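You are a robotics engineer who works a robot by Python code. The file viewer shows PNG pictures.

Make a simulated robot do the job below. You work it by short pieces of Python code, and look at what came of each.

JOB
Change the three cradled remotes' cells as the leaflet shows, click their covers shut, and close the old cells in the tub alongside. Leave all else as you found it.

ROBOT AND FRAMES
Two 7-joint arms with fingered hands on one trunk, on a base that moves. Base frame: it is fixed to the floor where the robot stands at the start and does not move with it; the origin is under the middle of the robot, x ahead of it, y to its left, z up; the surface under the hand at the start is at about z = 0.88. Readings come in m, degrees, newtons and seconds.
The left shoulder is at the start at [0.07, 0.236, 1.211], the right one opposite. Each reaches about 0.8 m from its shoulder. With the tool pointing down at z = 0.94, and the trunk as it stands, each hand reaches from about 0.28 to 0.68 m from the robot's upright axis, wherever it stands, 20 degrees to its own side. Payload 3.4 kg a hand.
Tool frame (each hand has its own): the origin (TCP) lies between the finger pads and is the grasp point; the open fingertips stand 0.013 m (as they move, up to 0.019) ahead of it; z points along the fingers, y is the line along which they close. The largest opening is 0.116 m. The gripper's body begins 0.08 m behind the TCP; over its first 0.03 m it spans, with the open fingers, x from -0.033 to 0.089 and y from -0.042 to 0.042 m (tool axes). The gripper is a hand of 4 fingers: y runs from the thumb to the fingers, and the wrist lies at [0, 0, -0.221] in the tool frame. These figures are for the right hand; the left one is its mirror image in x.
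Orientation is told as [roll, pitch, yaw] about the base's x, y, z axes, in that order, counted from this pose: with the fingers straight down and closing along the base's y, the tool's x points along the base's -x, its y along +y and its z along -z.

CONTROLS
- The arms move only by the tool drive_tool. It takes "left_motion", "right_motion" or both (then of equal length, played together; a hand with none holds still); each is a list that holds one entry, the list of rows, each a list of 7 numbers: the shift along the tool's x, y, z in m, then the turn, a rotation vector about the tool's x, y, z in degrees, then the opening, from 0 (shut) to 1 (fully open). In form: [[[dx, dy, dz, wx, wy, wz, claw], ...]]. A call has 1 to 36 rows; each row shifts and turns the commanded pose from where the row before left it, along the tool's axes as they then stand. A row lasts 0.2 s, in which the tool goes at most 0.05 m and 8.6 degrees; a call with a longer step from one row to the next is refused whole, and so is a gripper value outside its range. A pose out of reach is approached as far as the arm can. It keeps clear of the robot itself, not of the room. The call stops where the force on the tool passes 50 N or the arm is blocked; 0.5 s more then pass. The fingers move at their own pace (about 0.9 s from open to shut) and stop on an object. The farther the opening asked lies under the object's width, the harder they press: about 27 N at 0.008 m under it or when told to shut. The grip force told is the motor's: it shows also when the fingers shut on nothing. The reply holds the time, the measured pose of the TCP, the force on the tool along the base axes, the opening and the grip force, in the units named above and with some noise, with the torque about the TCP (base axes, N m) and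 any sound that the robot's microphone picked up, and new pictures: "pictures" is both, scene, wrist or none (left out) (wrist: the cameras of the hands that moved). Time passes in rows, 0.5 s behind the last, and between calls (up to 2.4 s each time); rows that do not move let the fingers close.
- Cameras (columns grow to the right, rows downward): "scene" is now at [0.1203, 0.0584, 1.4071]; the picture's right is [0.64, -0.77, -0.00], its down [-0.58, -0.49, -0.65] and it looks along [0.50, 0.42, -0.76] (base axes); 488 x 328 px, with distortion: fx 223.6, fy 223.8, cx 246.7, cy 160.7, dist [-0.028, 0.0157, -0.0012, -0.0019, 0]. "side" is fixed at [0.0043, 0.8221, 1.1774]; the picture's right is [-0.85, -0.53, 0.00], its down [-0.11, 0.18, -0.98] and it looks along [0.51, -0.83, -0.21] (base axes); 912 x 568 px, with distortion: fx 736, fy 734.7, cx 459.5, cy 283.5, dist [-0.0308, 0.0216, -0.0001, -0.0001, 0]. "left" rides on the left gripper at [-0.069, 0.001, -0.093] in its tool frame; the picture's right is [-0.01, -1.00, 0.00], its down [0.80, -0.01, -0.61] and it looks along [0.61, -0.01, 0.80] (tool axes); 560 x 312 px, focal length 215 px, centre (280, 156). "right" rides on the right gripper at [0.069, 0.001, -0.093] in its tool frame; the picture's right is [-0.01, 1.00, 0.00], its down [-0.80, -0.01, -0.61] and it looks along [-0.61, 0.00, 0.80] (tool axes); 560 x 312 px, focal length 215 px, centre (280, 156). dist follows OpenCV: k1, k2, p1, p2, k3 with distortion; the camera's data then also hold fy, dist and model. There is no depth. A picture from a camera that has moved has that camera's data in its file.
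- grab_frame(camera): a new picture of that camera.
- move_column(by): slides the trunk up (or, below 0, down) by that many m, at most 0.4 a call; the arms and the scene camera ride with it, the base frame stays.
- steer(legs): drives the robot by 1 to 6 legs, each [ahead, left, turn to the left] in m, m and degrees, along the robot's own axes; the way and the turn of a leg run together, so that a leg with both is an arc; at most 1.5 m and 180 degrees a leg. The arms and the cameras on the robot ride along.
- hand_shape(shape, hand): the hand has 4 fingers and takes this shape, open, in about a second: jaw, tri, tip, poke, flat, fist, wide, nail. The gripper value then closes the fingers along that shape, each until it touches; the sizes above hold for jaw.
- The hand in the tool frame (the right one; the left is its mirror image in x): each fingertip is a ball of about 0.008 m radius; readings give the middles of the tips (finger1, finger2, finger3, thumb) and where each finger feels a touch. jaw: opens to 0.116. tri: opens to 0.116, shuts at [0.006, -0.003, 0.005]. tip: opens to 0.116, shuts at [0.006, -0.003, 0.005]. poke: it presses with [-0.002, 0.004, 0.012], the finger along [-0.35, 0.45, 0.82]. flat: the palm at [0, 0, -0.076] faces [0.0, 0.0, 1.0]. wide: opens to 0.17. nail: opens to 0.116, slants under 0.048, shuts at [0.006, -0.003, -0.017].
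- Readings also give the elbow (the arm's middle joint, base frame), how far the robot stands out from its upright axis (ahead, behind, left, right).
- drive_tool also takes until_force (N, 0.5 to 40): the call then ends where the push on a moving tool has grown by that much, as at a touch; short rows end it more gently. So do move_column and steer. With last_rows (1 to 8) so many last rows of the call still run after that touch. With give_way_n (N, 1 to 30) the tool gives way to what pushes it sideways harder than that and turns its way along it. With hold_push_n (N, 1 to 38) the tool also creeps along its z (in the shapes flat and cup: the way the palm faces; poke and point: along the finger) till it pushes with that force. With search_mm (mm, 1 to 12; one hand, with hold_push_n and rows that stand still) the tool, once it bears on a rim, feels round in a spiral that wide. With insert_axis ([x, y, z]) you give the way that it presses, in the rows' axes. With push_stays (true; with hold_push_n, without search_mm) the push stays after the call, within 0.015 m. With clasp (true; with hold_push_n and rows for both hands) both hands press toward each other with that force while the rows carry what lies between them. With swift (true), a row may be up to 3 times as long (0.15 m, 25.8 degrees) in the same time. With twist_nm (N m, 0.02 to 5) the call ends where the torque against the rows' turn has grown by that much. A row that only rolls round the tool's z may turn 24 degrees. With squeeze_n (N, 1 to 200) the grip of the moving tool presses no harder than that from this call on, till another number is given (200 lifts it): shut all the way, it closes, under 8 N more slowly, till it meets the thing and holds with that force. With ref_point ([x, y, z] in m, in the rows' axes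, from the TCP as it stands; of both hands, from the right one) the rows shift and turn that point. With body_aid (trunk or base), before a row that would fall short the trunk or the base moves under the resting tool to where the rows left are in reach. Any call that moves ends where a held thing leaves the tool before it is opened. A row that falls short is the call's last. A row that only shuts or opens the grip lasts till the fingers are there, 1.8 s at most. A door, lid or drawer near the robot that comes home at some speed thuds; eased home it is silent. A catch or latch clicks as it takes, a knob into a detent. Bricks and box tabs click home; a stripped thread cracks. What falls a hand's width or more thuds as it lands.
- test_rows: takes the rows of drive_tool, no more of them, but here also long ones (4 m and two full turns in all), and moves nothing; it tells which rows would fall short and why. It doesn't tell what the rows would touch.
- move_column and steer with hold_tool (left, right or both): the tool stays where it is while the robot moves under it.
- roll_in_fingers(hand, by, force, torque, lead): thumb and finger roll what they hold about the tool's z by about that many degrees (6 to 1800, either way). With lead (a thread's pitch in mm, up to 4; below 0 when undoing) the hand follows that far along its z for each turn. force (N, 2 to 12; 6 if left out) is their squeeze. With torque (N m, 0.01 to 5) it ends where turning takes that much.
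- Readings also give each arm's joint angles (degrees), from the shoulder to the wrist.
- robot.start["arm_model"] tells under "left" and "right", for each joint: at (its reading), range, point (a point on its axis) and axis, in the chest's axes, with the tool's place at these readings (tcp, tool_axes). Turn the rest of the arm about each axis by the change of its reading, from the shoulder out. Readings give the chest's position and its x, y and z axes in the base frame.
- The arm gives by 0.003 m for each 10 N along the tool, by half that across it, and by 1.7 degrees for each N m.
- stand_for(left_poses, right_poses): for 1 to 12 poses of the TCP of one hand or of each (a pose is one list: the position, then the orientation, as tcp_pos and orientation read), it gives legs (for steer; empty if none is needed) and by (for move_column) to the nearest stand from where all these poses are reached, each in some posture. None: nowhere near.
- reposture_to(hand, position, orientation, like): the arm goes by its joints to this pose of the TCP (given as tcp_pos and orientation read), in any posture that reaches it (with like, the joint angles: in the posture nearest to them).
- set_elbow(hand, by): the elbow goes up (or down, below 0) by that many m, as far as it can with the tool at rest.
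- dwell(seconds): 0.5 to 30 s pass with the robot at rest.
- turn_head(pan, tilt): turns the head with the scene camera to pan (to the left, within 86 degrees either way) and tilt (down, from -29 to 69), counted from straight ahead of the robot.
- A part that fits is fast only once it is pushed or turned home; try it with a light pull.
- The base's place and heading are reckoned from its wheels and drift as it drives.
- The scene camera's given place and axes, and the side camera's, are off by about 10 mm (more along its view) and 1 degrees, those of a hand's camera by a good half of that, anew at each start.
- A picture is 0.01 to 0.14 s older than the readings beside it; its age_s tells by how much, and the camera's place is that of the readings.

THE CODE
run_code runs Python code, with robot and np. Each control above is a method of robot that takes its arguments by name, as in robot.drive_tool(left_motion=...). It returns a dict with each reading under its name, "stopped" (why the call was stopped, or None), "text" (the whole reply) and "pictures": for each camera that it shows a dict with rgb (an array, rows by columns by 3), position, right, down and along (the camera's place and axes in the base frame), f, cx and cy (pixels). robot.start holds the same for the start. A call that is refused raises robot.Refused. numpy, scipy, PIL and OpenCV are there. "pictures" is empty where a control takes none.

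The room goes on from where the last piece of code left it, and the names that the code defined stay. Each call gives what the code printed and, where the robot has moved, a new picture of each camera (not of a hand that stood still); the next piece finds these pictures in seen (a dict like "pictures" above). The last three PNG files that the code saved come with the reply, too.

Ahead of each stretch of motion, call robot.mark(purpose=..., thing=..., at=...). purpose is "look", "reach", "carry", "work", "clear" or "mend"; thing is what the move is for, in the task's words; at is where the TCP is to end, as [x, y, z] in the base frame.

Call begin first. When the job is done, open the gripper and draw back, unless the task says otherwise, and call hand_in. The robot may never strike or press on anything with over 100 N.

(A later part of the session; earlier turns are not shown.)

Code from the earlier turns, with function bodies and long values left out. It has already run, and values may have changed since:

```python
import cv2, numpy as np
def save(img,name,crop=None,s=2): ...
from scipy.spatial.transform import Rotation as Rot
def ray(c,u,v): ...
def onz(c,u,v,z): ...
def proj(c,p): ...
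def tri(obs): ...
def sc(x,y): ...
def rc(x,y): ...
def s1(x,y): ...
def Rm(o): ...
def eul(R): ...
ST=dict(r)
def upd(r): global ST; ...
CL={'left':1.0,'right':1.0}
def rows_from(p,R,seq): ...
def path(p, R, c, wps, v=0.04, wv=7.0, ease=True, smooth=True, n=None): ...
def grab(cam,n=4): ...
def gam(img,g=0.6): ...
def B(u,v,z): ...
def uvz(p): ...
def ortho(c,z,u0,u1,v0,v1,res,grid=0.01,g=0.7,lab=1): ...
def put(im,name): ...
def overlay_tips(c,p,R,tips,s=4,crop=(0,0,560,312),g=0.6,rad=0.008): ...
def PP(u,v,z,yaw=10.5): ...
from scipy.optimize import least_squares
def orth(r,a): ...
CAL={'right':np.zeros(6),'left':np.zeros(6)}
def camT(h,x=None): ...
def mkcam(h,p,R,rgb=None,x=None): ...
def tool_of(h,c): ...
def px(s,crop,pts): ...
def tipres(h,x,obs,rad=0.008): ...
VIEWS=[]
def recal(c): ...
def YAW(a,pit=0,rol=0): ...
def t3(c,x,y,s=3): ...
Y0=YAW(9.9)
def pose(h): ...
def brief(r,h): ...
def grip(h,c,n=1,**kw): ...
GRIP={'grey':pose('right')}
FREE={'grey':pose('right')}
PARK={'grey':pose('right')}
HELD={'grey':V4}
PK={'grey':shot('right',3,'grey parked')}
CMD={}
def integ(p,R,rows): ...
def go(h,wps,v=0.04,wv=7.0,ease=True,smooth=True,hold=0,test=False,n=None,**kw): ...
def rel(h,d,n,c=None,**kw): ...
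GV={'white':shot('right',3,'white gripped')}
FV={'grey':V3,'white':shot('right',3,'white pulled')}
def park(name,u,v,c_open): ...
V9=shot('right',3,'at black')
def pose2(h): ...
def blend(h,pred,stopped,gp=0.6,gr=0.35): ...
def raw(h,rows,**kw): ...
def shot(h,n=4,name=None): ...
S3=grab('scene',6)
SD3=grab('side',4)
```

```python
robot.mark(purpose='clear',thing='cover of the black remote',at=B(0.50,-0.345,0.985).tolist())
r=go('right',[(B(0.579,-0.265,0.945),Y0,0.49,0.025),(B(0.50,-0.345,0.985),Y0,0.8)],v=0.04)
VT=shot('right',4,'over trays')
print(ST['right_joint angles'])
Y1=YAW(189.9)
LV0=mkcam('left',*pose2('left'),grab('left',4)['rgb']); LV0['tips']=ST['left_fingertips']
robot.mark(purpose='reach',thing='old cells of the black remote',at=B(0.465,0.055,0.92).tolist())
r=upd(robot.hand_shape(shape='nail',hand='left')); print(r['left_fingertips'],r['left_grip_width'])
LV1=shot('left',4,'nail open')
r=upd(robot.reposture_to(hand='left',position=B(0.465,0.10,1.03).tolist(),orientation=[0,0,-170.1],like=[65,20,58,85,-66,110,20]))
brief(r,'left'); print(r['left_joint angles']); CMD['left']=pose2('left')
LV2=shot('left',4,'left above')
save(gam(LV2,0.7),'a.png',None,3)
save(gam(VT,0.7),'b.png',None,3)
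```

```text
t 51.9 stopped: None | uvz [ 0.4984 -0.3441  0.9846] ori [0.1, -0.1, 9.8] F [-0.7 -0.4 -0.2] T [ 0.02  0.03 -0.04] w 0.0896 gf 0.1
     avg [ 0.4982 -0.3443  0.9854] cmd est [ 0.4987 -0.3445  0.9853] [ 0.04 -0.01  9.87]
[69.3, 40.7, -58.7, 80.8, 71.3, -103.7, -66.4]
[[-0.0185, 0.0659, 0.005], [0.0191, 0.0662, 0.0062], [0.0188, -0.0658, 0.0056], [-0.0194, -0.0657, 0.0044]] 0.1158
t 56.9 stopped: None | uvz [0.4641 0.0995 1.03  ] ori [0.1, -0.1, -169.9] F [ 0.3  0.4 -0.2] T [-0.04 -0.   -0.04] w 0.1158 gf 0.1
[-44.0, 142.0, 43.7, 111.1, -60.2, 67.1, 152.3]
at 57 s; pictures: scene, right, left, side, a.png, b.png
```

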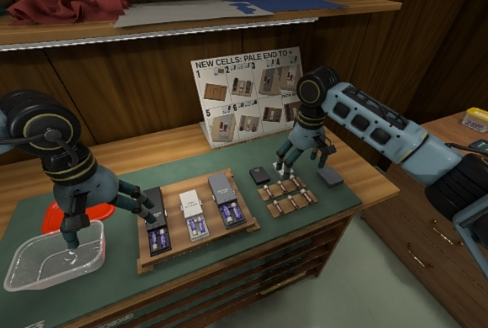

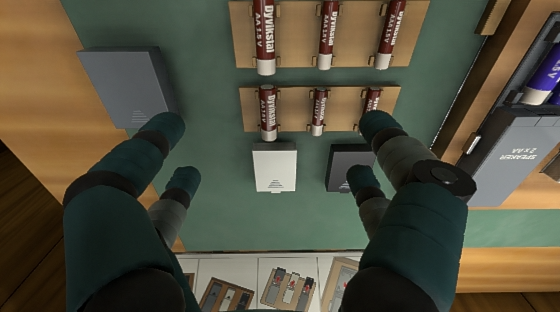

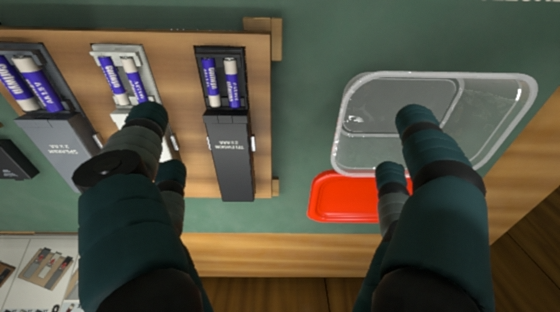

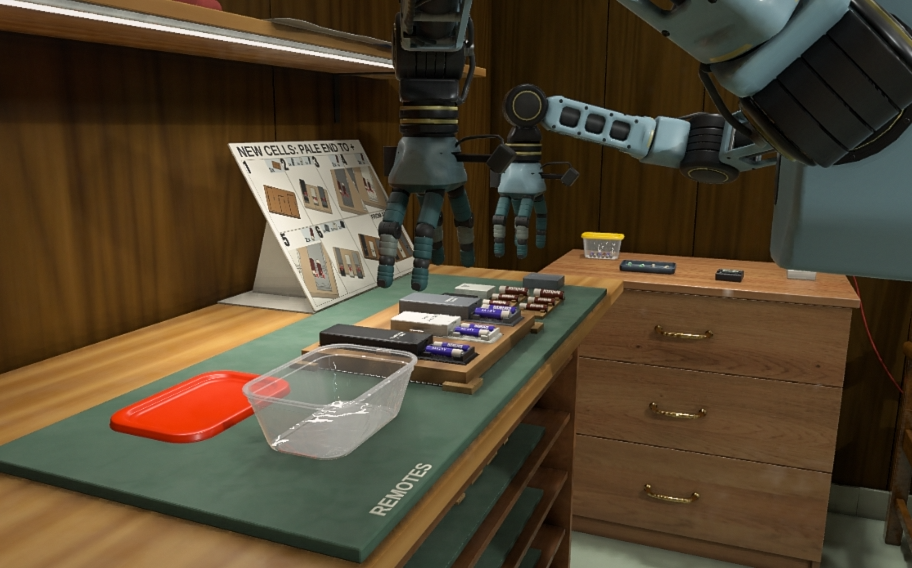

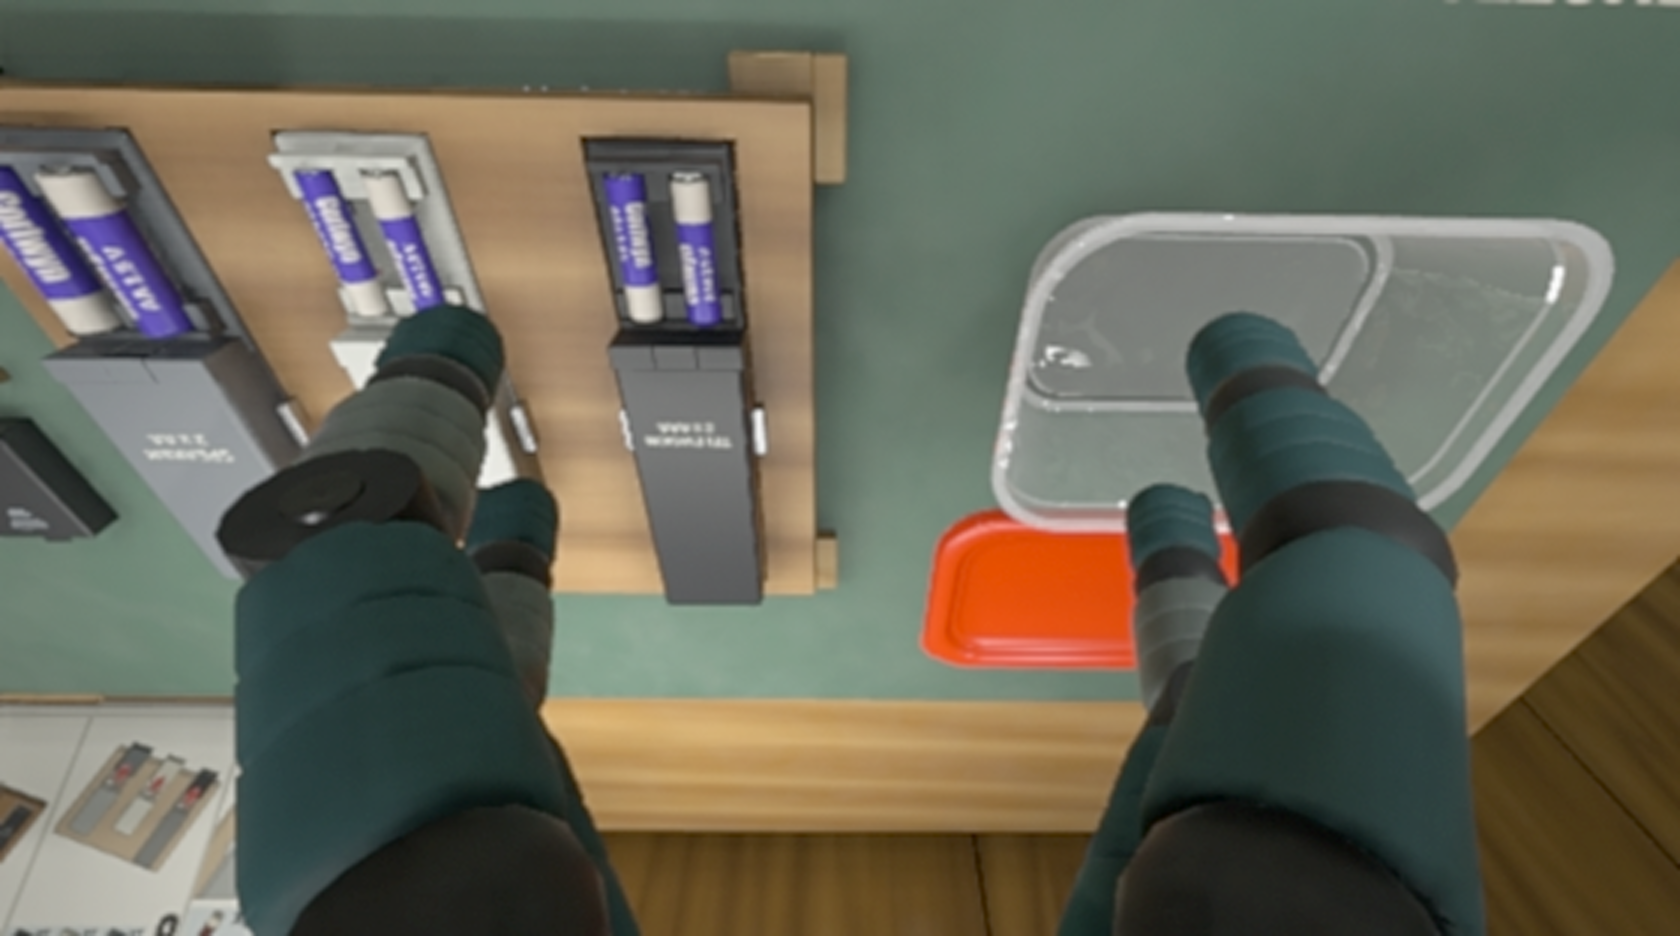

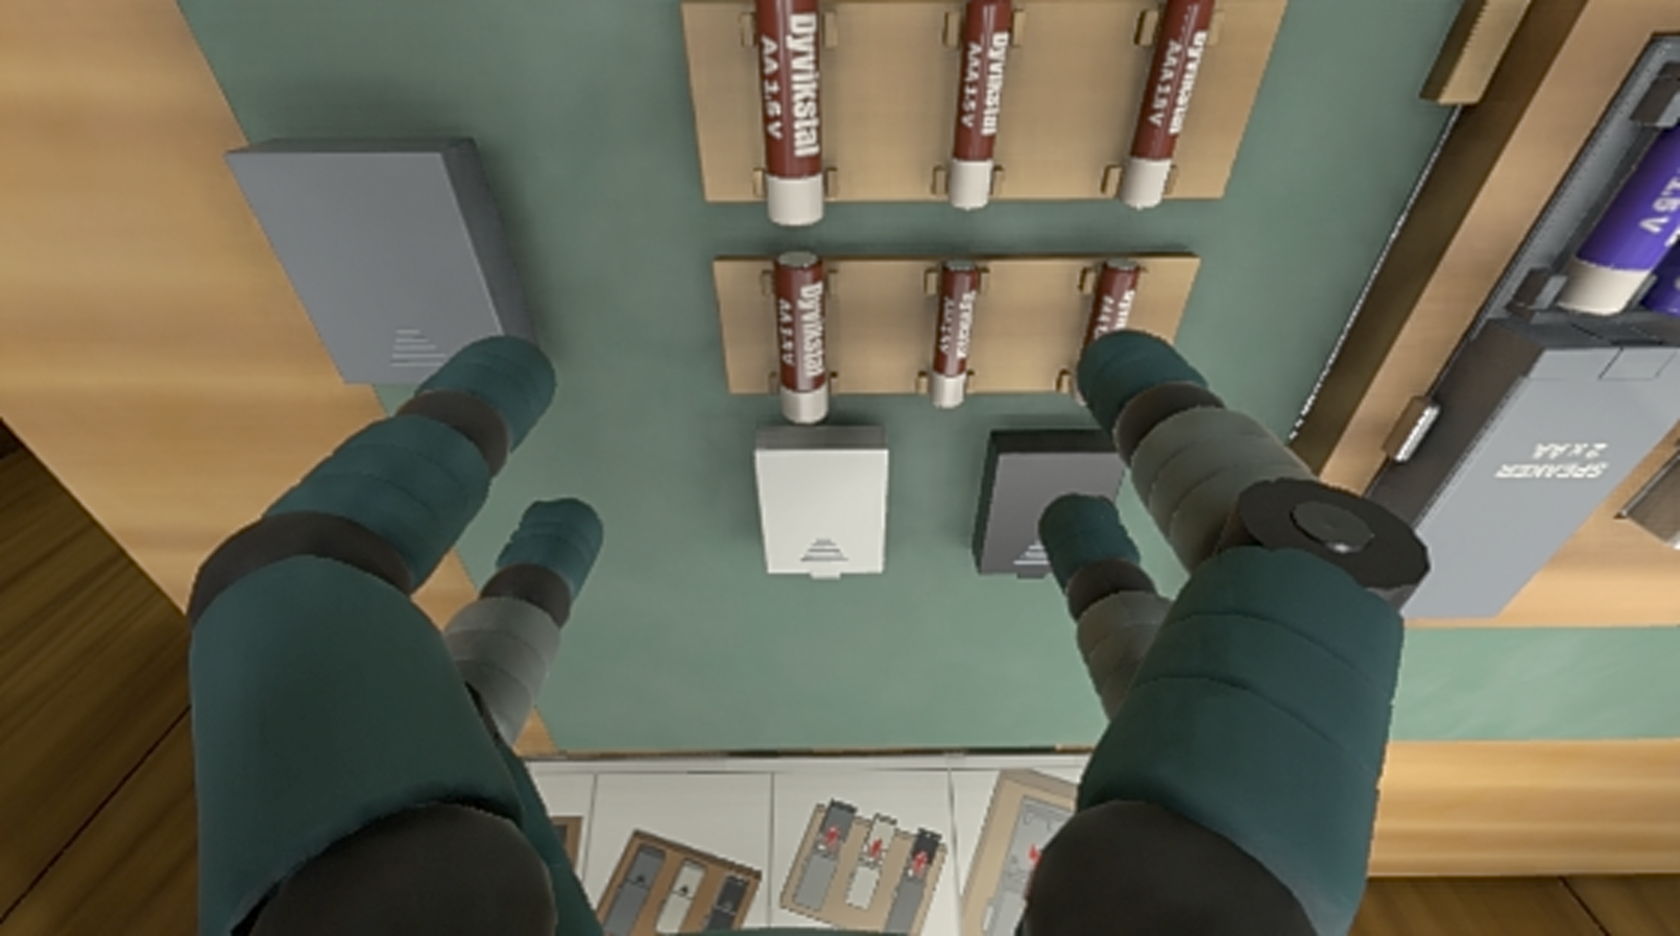

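```python
for v in (0.054,-0.054,-0.147):
    go('left',[(B(0.46,v,0.96),Y1,0.2),(B(0.46,v,0.91),Y1,0.2)],test=True)
go('left',[(B(0.50,0.22,1.0),Y1,0.2),(B(0.50,0.22,0.92),Y1,0.2)],test=True)
print(ST['left_elbow'],ST['chest position'])
put(overlay_tips(LV2,LV2['p'],LV2['R'],LV2['tips'],s=5,crop=(110,85,450,215)),'a.png')
put(overlay_tips(LV0,LV0['p'],LV0['R'],LV0['tips'],s=5,crop=(110,85,450,215)),'b.png')
```

```text
5 rows left hand would fall short: row 5 (row 5: joint 1, 2 at its end (1 is at the shoulder); short by 0.018 m and 0.0 degrees; another posture of the arm reaches the last pose; with body_aid the robot looks for a place from which the rows are in reach)
left fingertips at the last pose, as now bent (base frame): [[0.437, 0.065, 0.905], [0.474, 0.071, 0.905], [0.452, 0.201, 0.906], [0.415, 0.195, 0.905]]
7 rows left hand would fall short: row 3, 4, 5, 6, 7 (row 3: joint 1, 2 at its end (1 is at the shoulder); short by 0.014 m and 0.0 degrees; another posture of the arm reaches the last pose; with body_aid the robot looks for a place from which the rows are in reach)
left fingertips at the last pose, as now bent (base frame): [[0.455, -0.042, 0.905], [0.493, -0.036, 0.906], [0.47, 0.095, 0.906], [0.433, 0.088, 0.906]]
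9 rows left hand would fall short: row 3, 4, 5, 6, 7, 8, 9 (row 3: joint 1, 2 at its end (1 is at the shoulder); short by 0.02 m and 0.0 degrees; another posture of the arm reaches the last pose; with body_aid the robot looks for a place from which the rows are in reach)
left fingertips at the last pose, as now bent (base frame): [[0.471, -0.133, 0.905], [0.508, -0.127, 0.905], [0.486, 0.003, 0.906], [0.449, -0.003, 0.905]]
7 rows every row is in reach
left fingertips at the last pose, as now bent (base frame): [[0.448, 0.235, 0.916], [0.486, 0.241, 0.916], [0.463, 0.371, 0.916], [0.426, 0.365, 0.916]]
[0.2408, 0.3893, 1.3548] [0.0042, -0.0012, 1.2081]
at 57 s; pictures: scene, side, a.png, b.png
```

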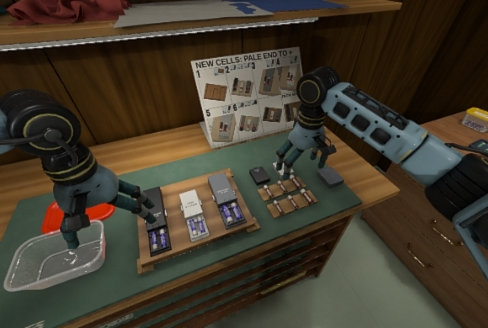

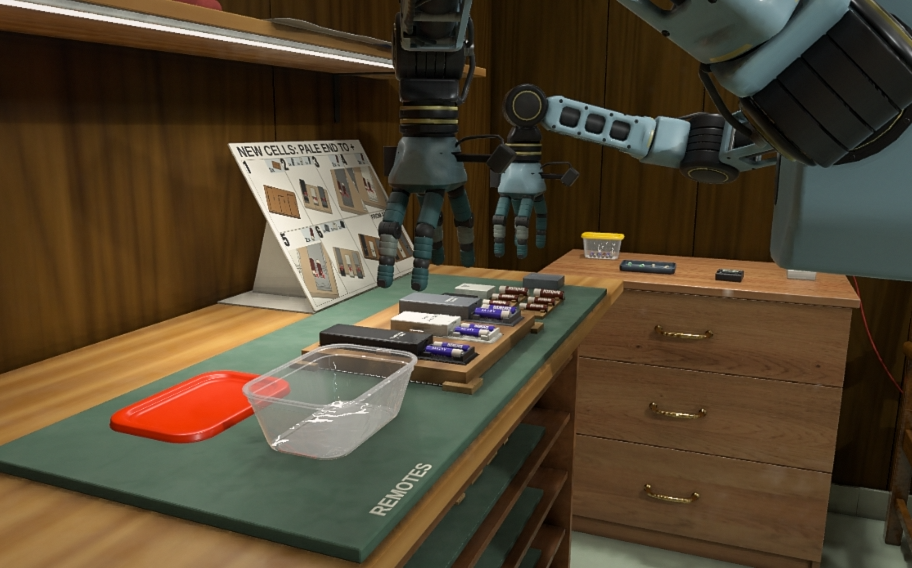

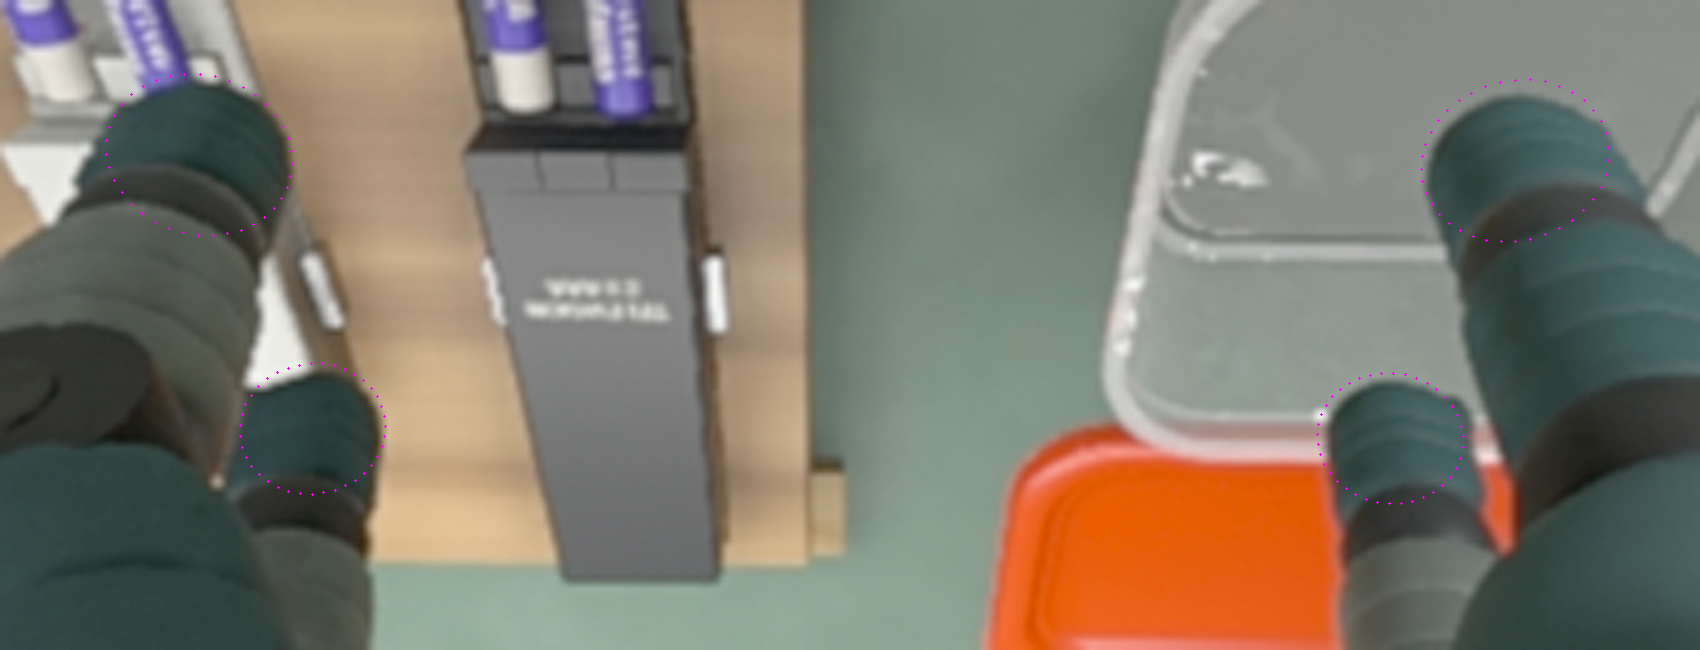

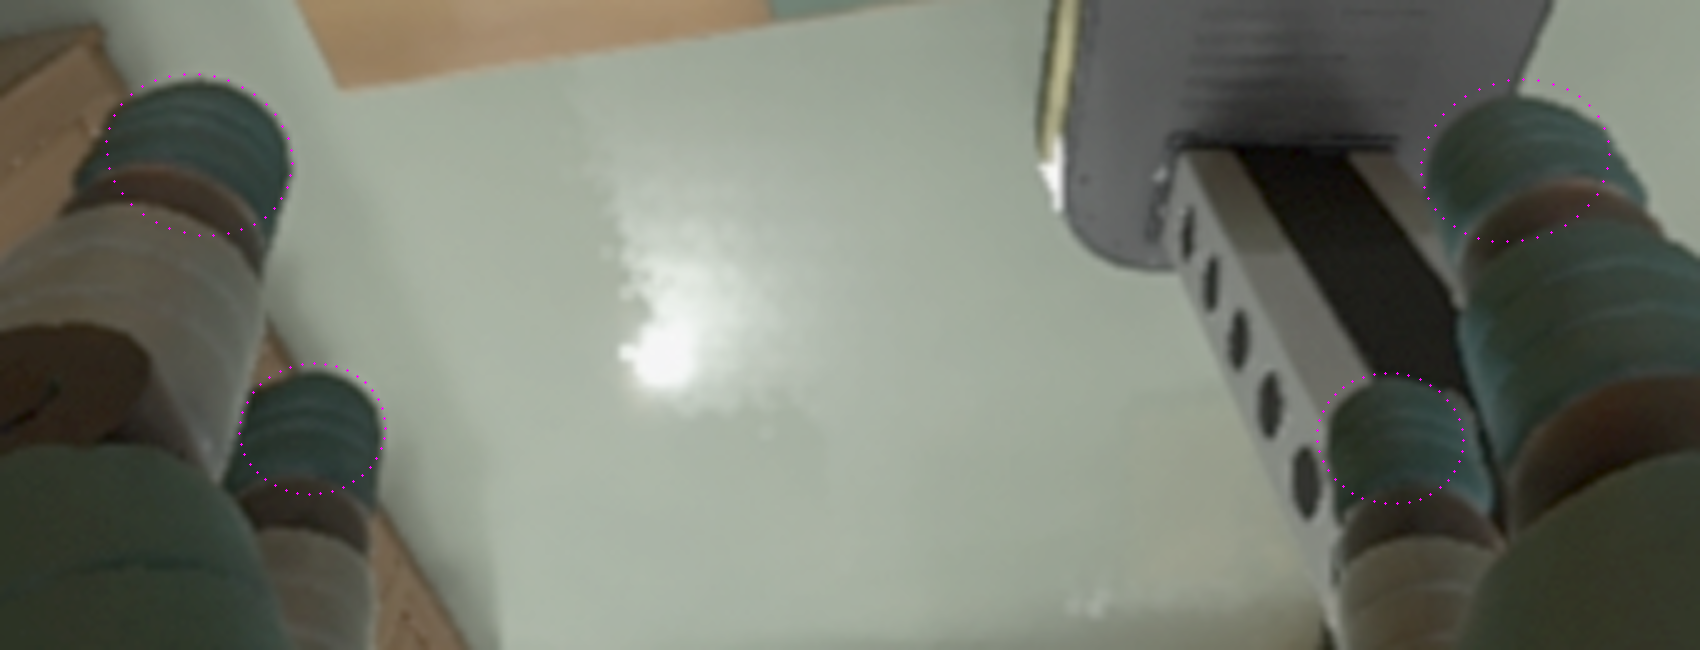

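```python
AM=robot.start['arm_model']
def fk(h,q,chest=None,full=False):
    m=AM[h]; Rr=np.eye(3); t=np.zeros(3); pts=[]
    for i in range(7):
        a=np.array(m['axis'][i]);a=a/np.linalg.norm(a); p=np.array(m['point'][i])
        pts.append(Rr@p+t)
        Ri=Rot.from_rotvec(a*np.radians(q[i]-m['at'][i])).as_matrix()
        t=Rr@(p-Ri@p)+t; Rr=Rr@Ri
    ch=np.array(ST['chest position'] if chest is None else chest)
    P=Rr@np.array(m['tcp'])+t+ch; T=Rr@np.array(m['tool_axes']).T
    return (P,T,np.array(pts)+ch) if full else (P,T)
print(fk('left',ST['left_joint angles']),pose('left'))
def ik(h,p,R,q0,w=0.0005):
    rg=np.array(AM[h]['range']); q0=np.clip(np.array(q0,float),rg[:,0]+3,rg[:,1]-3)
    def f(q):
        P,T=fk(h,q); return np.r_[(P-p)*100,Rot.from_matrix(T.T@R).as_rotvec()*20,w*(q-q0)]
    s=least_squares(f,q0,bounds=(rg[:,0]+2,rg[:,1]-2)); return s.x,np.linalg.norm(s.fun[:6])
qc=np.array(ST['left_joint angles'])
def chk(h,qa,qb):
    Pa,Pb=fk(h,qa)[0],fk(h,qb)[0]; d=(Pb-Pa)/max(np.linalg.norm(Pb-Pa),1e-6); Ps=np.array([fk(h,qa+(qb-qa)*s)[0] for s in np.linspace(0,1,31)])
    tt=np.clip((Ps-Pa)@d,0,np.linalg.norm(Pb-Pa)); dev=np.linalg.norm(Ps-Pa-np.outer(tt,d),axis=1).max()
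    return round(dev,3),round(Ps[:,2].min()-min(Pa[2],Pb[2]),3),Ps[::6]
for pos in (B(0.465,0.10,1.03),B(0.465,0.054,1.0),B(0.46,-0.147,0.91)):
  for yaw in (189.9,9.9):
    for q0 in ([65,20,58,85,-66,110,20],[100,30,90,90,-80,100,30],[120,40,120,90,-90,90,30],[-40,140,-120,100,100,90,0],[65,20,58,85,110,-110,-160]):
        q,e=ik('left',pos,YAW(yaw),q0)
        if e<0.05: print(uvz(pos),yaw,q.round(0),chk('left',qc,q)[:2],fk('left',q,full=True)[2][3])
```

```text
(array([0.4392, 0.175 , 1.0332]), array([[ 0.9848,  0.1736,  0.0038],
       [ 0.1736, -0.9848, -0.0001],
       [ 0.0037,  0.0009, -1.    ]])) (array([0.4401, 0.1778, 1.03  ]), array([[ 0.9845,  0.1754, -0.0014],
       [ 0.1754, -0.9845, -0.002 ],
       [-0.0017,  0.0017, -1.    ]]))
[0.465 0.1   1.03 ] 189.9 [  66.   44.  -54.  111. -100.  113.  159.] (np.float64(0.234), np.float64(-0.034)) [0.2729 0.406  1.1376]
[0.465 0.1   1.03 ] 189.9 [-41. 145.  39. 111. 124. -64. -31.] (np.float64(0.238), np.float64(0.0)) [0.2412 0.3748 1.3718]
[0.465 0.1   1.03 ] 189.9 [  66.   44.  -54.  111.   80. -113.  -21.] (np.float64(0.385), np.float64(-0.011)) [0.2729 0.4059 1.1375]
[0.465 0.1   1.03 ] 9.9 [  66.   44.  -54.  111. -100.  113.  -21.] (np.float64(0.234), np.float64(-0.034)) [0.2729 0.406  1.1376]
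[0.465 0.1   1.03 ] 9.9 [-41. 145.  39. 111. 124. -64. 149.] (np.float64(0.238), np.float64(0.0)) [0.2412 0.3748 1.3719]
[0.465 0.054 1.   ] 189.9 [  62.   34.  -55.  107. -108.  113.  161.] (np.float64(0.244), np.float64(-0.04)) [0.2897 0.3686 1.1111]
[0.465 0.054 1.   ] 189.9 [-59. 145.  56. 107. 111. -70. -20.] (np.float64(0.243), np.float64(0.0)) [0.2831 0.3702 1.3179]
[0.465 0.054 1.   ] 189.9 [  62.   34.  -55.  107.   72. -113.  -19.] (np.float64(0.38), np.float64(-0.016)) [0.2897 0.3685 1.1109]
[0.465 0.054 1.   ] 9.9 [  62.   34.  -55.  107. -108.  113.  -19.] (np.float64(0.244), np.float64(-0.04)) [0.2897 0.3686 1.111 ]
[0.465 0.054 1.   ] 9.9 [-59. 145.  56. 107. 111. -70. 160.] (np.float64(0.243), np.float64(0.0)) [0.2831 0.3702 1.3179]
[ 0.46  -0.147  0.91 ] 189.9 [  45.  -17.  -39.   68. -162.  112.  146.] (np.float64(0.359), np.float64(-0.139)) [0.2689 0.1373 1.043 ]
[ 0.46  -0.147  0.91 ] 189.9 [  43.  -20.  -34.   68.   11. -113.  -38.] (np.float64(0.466), np.float64(-0.112)) [0.2595 0.1254 1.0394]
[ 0.46  -0.147  0.91 ] 9.9 [  57.   -6.  -59.   68. -134.  104.  -21.] (np.float64(0.32), np.float64(-0.103)) [0.3068 0.1802 1.0767]
[ 0.46  -0.147  0.91 ] 9.9 [  56.   -7.  -57.   68. -137.  105.  -22.] (np.float64(0.323), np.float64(-0.107)) [0.3032 0.1765 1.0719]
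at 57 s; pictures: none, as the robot has not moved
```

```python
res=[]
for u in (0.42,0.46,0.50,0.54):
  for v in (0.12,0.17,0.22,0.27):
    for z in (1.03,1.07):
      for q0 in ([66,44,-54,111,-100,113,159],[85,50,-75,111,-85,100,159]):
        q,e=ik('left',B(u,v,z),YAW(189.9),q0)
        if e<0.05:
            d,s,Ps=chk('left',qc,q); res.append((d,s,u,v,z,q.round(0)))
for x in sorted(res,key=lambda x:(x[3],x[0])):
    if x[0]<0.195: print(x)
```

```text
(np.float64(0.19), np.float64(0.0), 0.42, 0.12, 1.07, array([ 73.,  52., -56., 121., -88., 113., 166.]))
(np.float64(0.192), np.float64(0.0), 0.42, 0.12, 1.07, array([ 88.,  56., -73., 121., -82., 104., 165.]))
(np.float64(0.143), np.float64(0.0), 0.42, 0.17, 1.07, array([ 68.,  62., -50., 124., -87., 113., 159.]))
(np.float64(0.149), np.float64(-0.012), 0.42, 0.17, 1.03, array([ 60.,  63., -49., 126., -93., 109., 157.]))
(np.float64(0.15), np.float64(0.0), 0.42, 0.17, 1.07, array([ 88.,  67., -71., 124., -81., 104., 158.]))
(np.float64(0.159), np.float64(-0.01), 0.42, 0.17, 1.03, array([ 83.,  68., -75., 126., -86.,  99., 157.]))
(np.float64(0.161), np.float64(0.0), 0.46, 0.17, 1.07, array([ 71.,  58., -53., 114., -91., 113., 153.]))
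(np.float64(0.163), np.float64(0.0), 0.46, 0.17, 1.07, array([ 88.,  62., -72., 114., -84., 105., 153.]))
(np.float64(0.166), np.float64(-0.017), 0.46, 0.17, 1.03, array([ 62.,  58., -50., 116., -96., 110., 152.]))
(np.float64(0.17), np.float64(-0.015), 0.46, 0.17, 1.03, array([ 84.,  64., -75., 116., -88.,  99., 152.]))
(np.float64(0.182), np.float64(0.0), 0.5, 0.17, 1.07, array([ 88.,  57., -74., 104., -87., 105., 147.]))
(np.float64(0.183), np.float64(0.0), 0.5, 0.17, 1.07, array([ 74.,  53., -56., 104., -94., 113., 147.]))
(np.float64(0.188), np.float64(-0.023), 0.5, 0.17, 1.03, array([  65.,   53.,  -52.,  106., -100.,  111.,  146.]))
(np.float64(0.188), np.float64(-0.022), 0.5, 0.17, 1.03, array([ 85.,  59., -76., 106., -90., 100., 147.]))
(np.float64(0.101), np.float64(0.0), 0.42, 0.22, 1.07, array([ 63.,  72., -45., 124., -85., 111., 150.]))
(np.float64(0.11), np.float64(-0.003), 0.42, 0.22, 1.03, array([ 60.,  75., -49., 126., -89., 104., 149.]))
(np.float64(0.115), np.float64(0.0), 0.42, 0.22, 1.07, array([ 87.,  76., -71., 124., -81., 104., 149.]))
(np.float64(0.119), np.float64(0.0), 0.46, 0.22, 1.07, array([ 65.,  66., -46., 115., -90., 113., 145.]))
(np.float64(0.125), np.float64(-0.007), 0.46, 0.22, 1.03, array([ 60.,  68., -49., 117., -94., 107., 144.]))
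(np.float64(0.126), np.float64(-0.005), 0.42, 0.22, 1.03, array([ 83.,  78., -75., 126., -86.,  98., 148.]))
(np.float64(0.127), np.float64(0.0), 0.46, 0.22, 1.07, array([ 87.,  71., -72., 115., -84., 105., 145.]))
(np.float64(0.136), np.float64(-0.009), 0.46, 0.22, 1.03, array([ 83.,  72., -75., 117., -88.,  99., 144.]))
(np.float64(0.144), np.float64(0.0), 0.5, 0.22, 1.07, array([ 70.,  61., -51., 105., -94., 113., 140.]))
(np.float64(0.146), np.float64(0.0), 0.5, 0.22, 1.07, array([ 88.,  65., -73., 105., -87., 105., 140.]))
(np.float64(0.148), np.float64(-0.013), 0.5, 0.22, 1.03, array([ 63.,  62., -50., 106., -98., 109., 139.]))
(np.float64(0.153), np.float64(-0.015), 0.5, 0.22, 1.03, array([ 84.,  66., -75., 106., -90.,  99., 140.]))
(np.float64(0.17), np.float64(-0.0), 0.54, 0.22, 1.07, array([ 89.,  59., -74.,  93., -90., 105., 135.]))
(np.float64(0.172), np.float64(0.0), 0.54, 0.22, 1.07, array([ 74.,  55., -54.,  93., -98., 113., 134.]))
(np.float64(0.175), np.float64(-0.024), 0.54, 0.22, 1.03, array([ 85.,  60., -76.,  95., -91.,  99., 135.]))
(np.float64(0.176), np.float64(-0.021), 0.54, 0.22, 1.03, array([  67.,   55.,  -52.,   95., -102.,  109.,  133.]))
(np.float64(0.071), np.float64(0.0), 0.42, 0.27, 1.07, array([ 65.,  84., -48., 123., -82., 106., 140.]))
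(np.float64(0.085), np.float64(0.0), 0.46, 0.27, 1.07, array([ 64.,  75., -46., 114., -88., 110., 136.]))
(np.float64(0.086), np.float64(0.0), 0.42, 0.27, 1.03, array([ 63.,  86., -54., 125., -86.,  98., 139.]))
(np.float64(0.087), np.float64(0.0), 0.42, 0.27, 1.07, array([ 87.,  85., -71., 123., -81., 104., 139.]))
(np.float64(0.094), np.float64(-0.002), 0.46, 0.27, 1.03, array([ 60.,  78., -50., 116., -91., 103., 136.]))
(np.float64(0.098), np.float64(0.0), 0.46, 0.27, 1.07, array([ 87.,  78., -72., 114., -84., 104., 136.]))
(np.float64(0.102), np.float64(-0.001), 0.42, 0.27, 1.03, array([ 84.,  87., -75., 125., -85.,  97., 139.]))
(np.float64(0.109), np.float64(-0.005), 0.46, 0.27, 1.03, array([ 83.,  80., -75., 116., -87.,  98., 136.]))
(np.float64(0.109), np.float64(0.0), 0.5, 0.27, 1.07, array([ 66.,  67., -46., 104., -94., 113., 132.]))
(np.float64(0.115), np.float64(-0.005), 0.5, 0.27, 1.03, array([ 61.,  69., -49., 105., -96., 106., 132.]))
(np.float64(0.116), np.float64(0.0), 0.5, 0.27, 1.07, array([ 87.,  72., -73., 104., -87., 105., 132.]))
(np.float64(0.124), np.float64(-0.01), 0.5, 0.27, 1.03, array([ 84.,  73., -75., 105., -89.,  99., 132.]))
(np.float64(0.139), np.float64(0.0), 0.54, 0.27, 1.07, array([ 71.,  61., -50.,  93., -99., 113., 127.]))
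(np.float64(0.14), np.float64(0.0), 0.54, 0.27, 1.07, array([ 89.,  65., -74.,  93., -90., 105., 127.]))
(np.float64(0.143), np.float64(-0.013), 0.54, 0.27, 1.03, array([  65.,   62.,  -51.,   94., -100.,  108.,  127.]))
(np.float64(0.145), np.float64(-0.018), 0.54, 0.27, 1.03, array([ 85.,  66., -76.,  94., -91.,  99., 127.]))
at 57 s; pictures: none, as the robot has not moved
```

```python
tp=B(0.46,0.17,1.05); q,e=ik('left',tp,YAW(189.9),[84,63,-74,115,-86,102,152]); print(q,chk('left',qc,q))
robot.mark(purpose='mend',thing='left arm posture, to reach the old cells',at=tp.tolist())
r=upd(robot.reposture_to(hand='left',position=tp.tolist(),orientation=[0,0,-170.1],like=[float(x) for x in q]))
brief(r,'left'); print(r['left_joint angles']); CMD['left']=(tp,Y1)
LV3=shot('left',4,'left over tub edge')
for v in (0.054,-0.054,-0.147):
    go('left',[(B(0.46,v,0.96),Y1,0.2),(B(0.46,v,0.91),Y1,0.2)],test=True)
save(gam(LV3,0.7),'a.png',None,3)
```

```text
[ 85.1958  62.8728 -73.2072 115.1961 -86.4521 102.2712 152.3056] (np.float64(0.166), np.float64(-0.003), array([[0.4392, 0.175 , 1.0332],
       [0.4415, 0.336 , 1.0866],
       [0.4036, 0.4071, 1.0792],
       [0.3929, 0.385 , 1.0432],
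       [0.4081, 0.312 , 1.0303],
       [0.4239, 0.2466, 1.05  ]]))
t 60.6 stopped: None | uvz [0.4603 0.1709 1.0508] ori [0.3, -0.1, -170.0] F [-1.4  0.1  0.1] T [ 0.03 -0.01  0.01] w 0.1158 gf 0.0
[83.9, 62.5, -71.1, 115.6, -86.6, 103.1, 153.1]
6 rows every row is in reach
left fingertips at the last pose, as now bent (base frame): [[0.437, 0.064, 0.905], [0.474, 0.07, 0.905], [0.451, 0.2, 0.905], [0.414, 0.194, 0.905]]
9 rows every row is in reach
left fingertips at the last pose, as now bent (base frame): [[0.455, -0.042, 0.905], [0.492, -0.036, 0.905], [0.47, 0.094, 0.905], [0.432, 0.088, 0.905]]
11 rows every row is in reach
left fingertips at the last pose, as now bent (base frame): [[0.471, -0.134, 0.905], [0.508, -0.127, 0.905], [0.486, 0.003, 0.905], [0.448, -0.004, 0.905]]
at 61 s; pictures: scene, left, side, a.png
```

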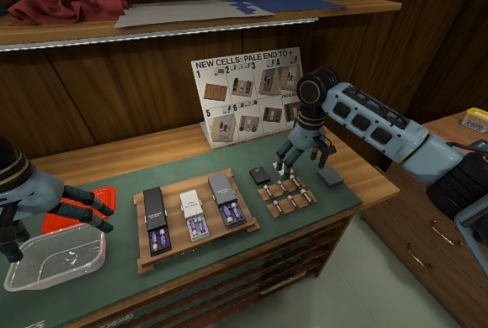

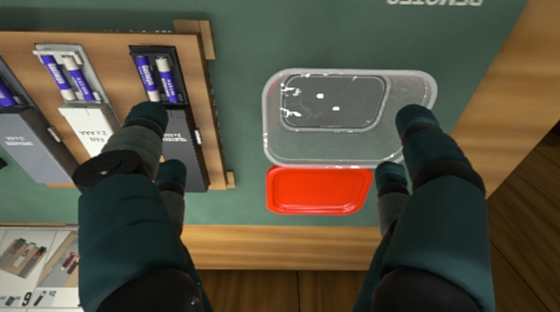

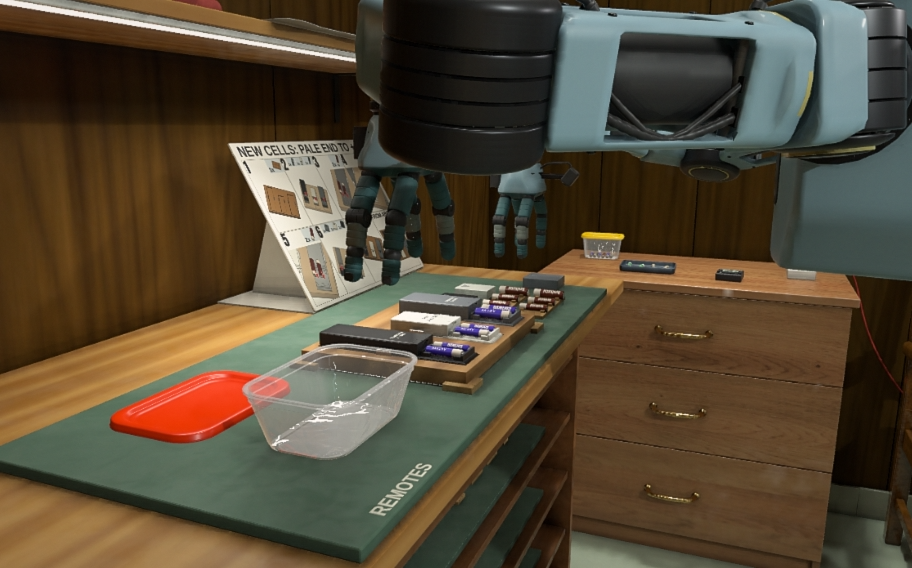

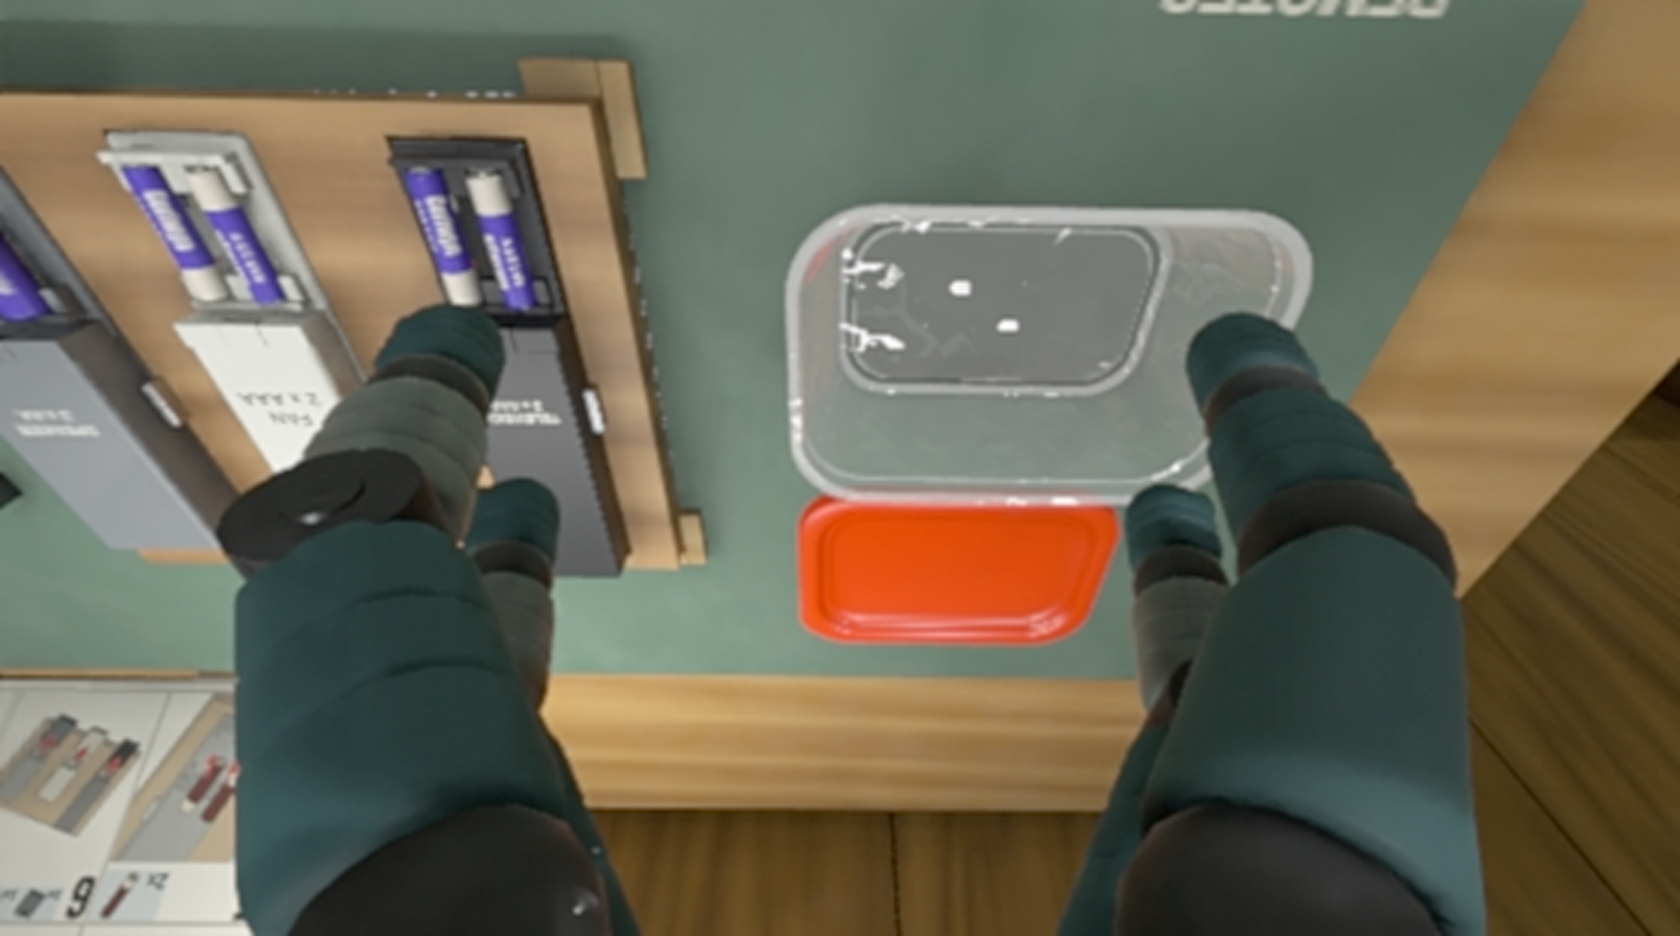

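```python
obsL=[]
for t,pts in [([-0.019,0.066,0.005],[(140,92),(190,80),(240,92),(275,120),(290,160)]),([0.019,0.066,0.005],[(275,381),(315,372),(355,383),(378,415),(381,445)]),
  ([-0.019,-0.066,0.005],[(1428,185),(1440,135),(1475,104),(1515,96),(1560,103)]),([0.019,-0.066,0.005],[(1328,440),(1338,407),(1365,385),(1395,380),(1430,386)])]:
    obsL+=[(np.array(t),q) for q in px(5,(110,85),pts)]
f=lambda x:np.r_[tipres('left',x[:6],obsL,0.0077)/0.0003,x[:3]/0.005,x[3:6]/0.008]
s=least_squares(f,np.zeros(6));print(s.x,np.std(s.fun[:len(obsL)])*0.3); CAL['left']=s.x
robot.mark(purpose='reach',thing='old cell, black remote left',at=B(0.4715,0.051,0.91).tolist())
r=go('left',[(B(0.4715,0.051,0.945),Y1,0.18)],v=0.03,hold=1)
print(r['left_fingertips'])
LV4=shot('left',6,'nail 0.18 over black')
put(overlay_tips(LV4,LV4['p'],LV4['R'],LV4['tips'],s=3),'a.png')
save(gam(LV4,0.6),'b.png',(190,60,370,200),8)
save(gam(grab('side',4),0.6),'c.png',(370,240,510,380),8)
```

```text
[-0.0017  0.0008  0.0012  0.0023  0.0138 -0.0022] 0.28892019895466126
t 62.7 stopped: None | uvz [0.4713 0.0513 0.9429] ori [0.3, -0.1, -170.0] F [-0.2 -0.4 -0.7] T [-0.   -0.02  0.01] w 0.0202 gf 0.0
     avg [0.4709 0.0514 0.9429] cmd est [0.4711 0.0513 0.9435] [   0.07   -0.05 -170.06]
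[[-0.0194, 0.0161, -0.0185], [0.0188, 0.0165, -0.0192], [0.0189, -0.0159, -0.0188], [-0.0185, -0.018, -0.0185]]
at 63 s; pictures: scene, left, side, a.png, b.png, c.png
```

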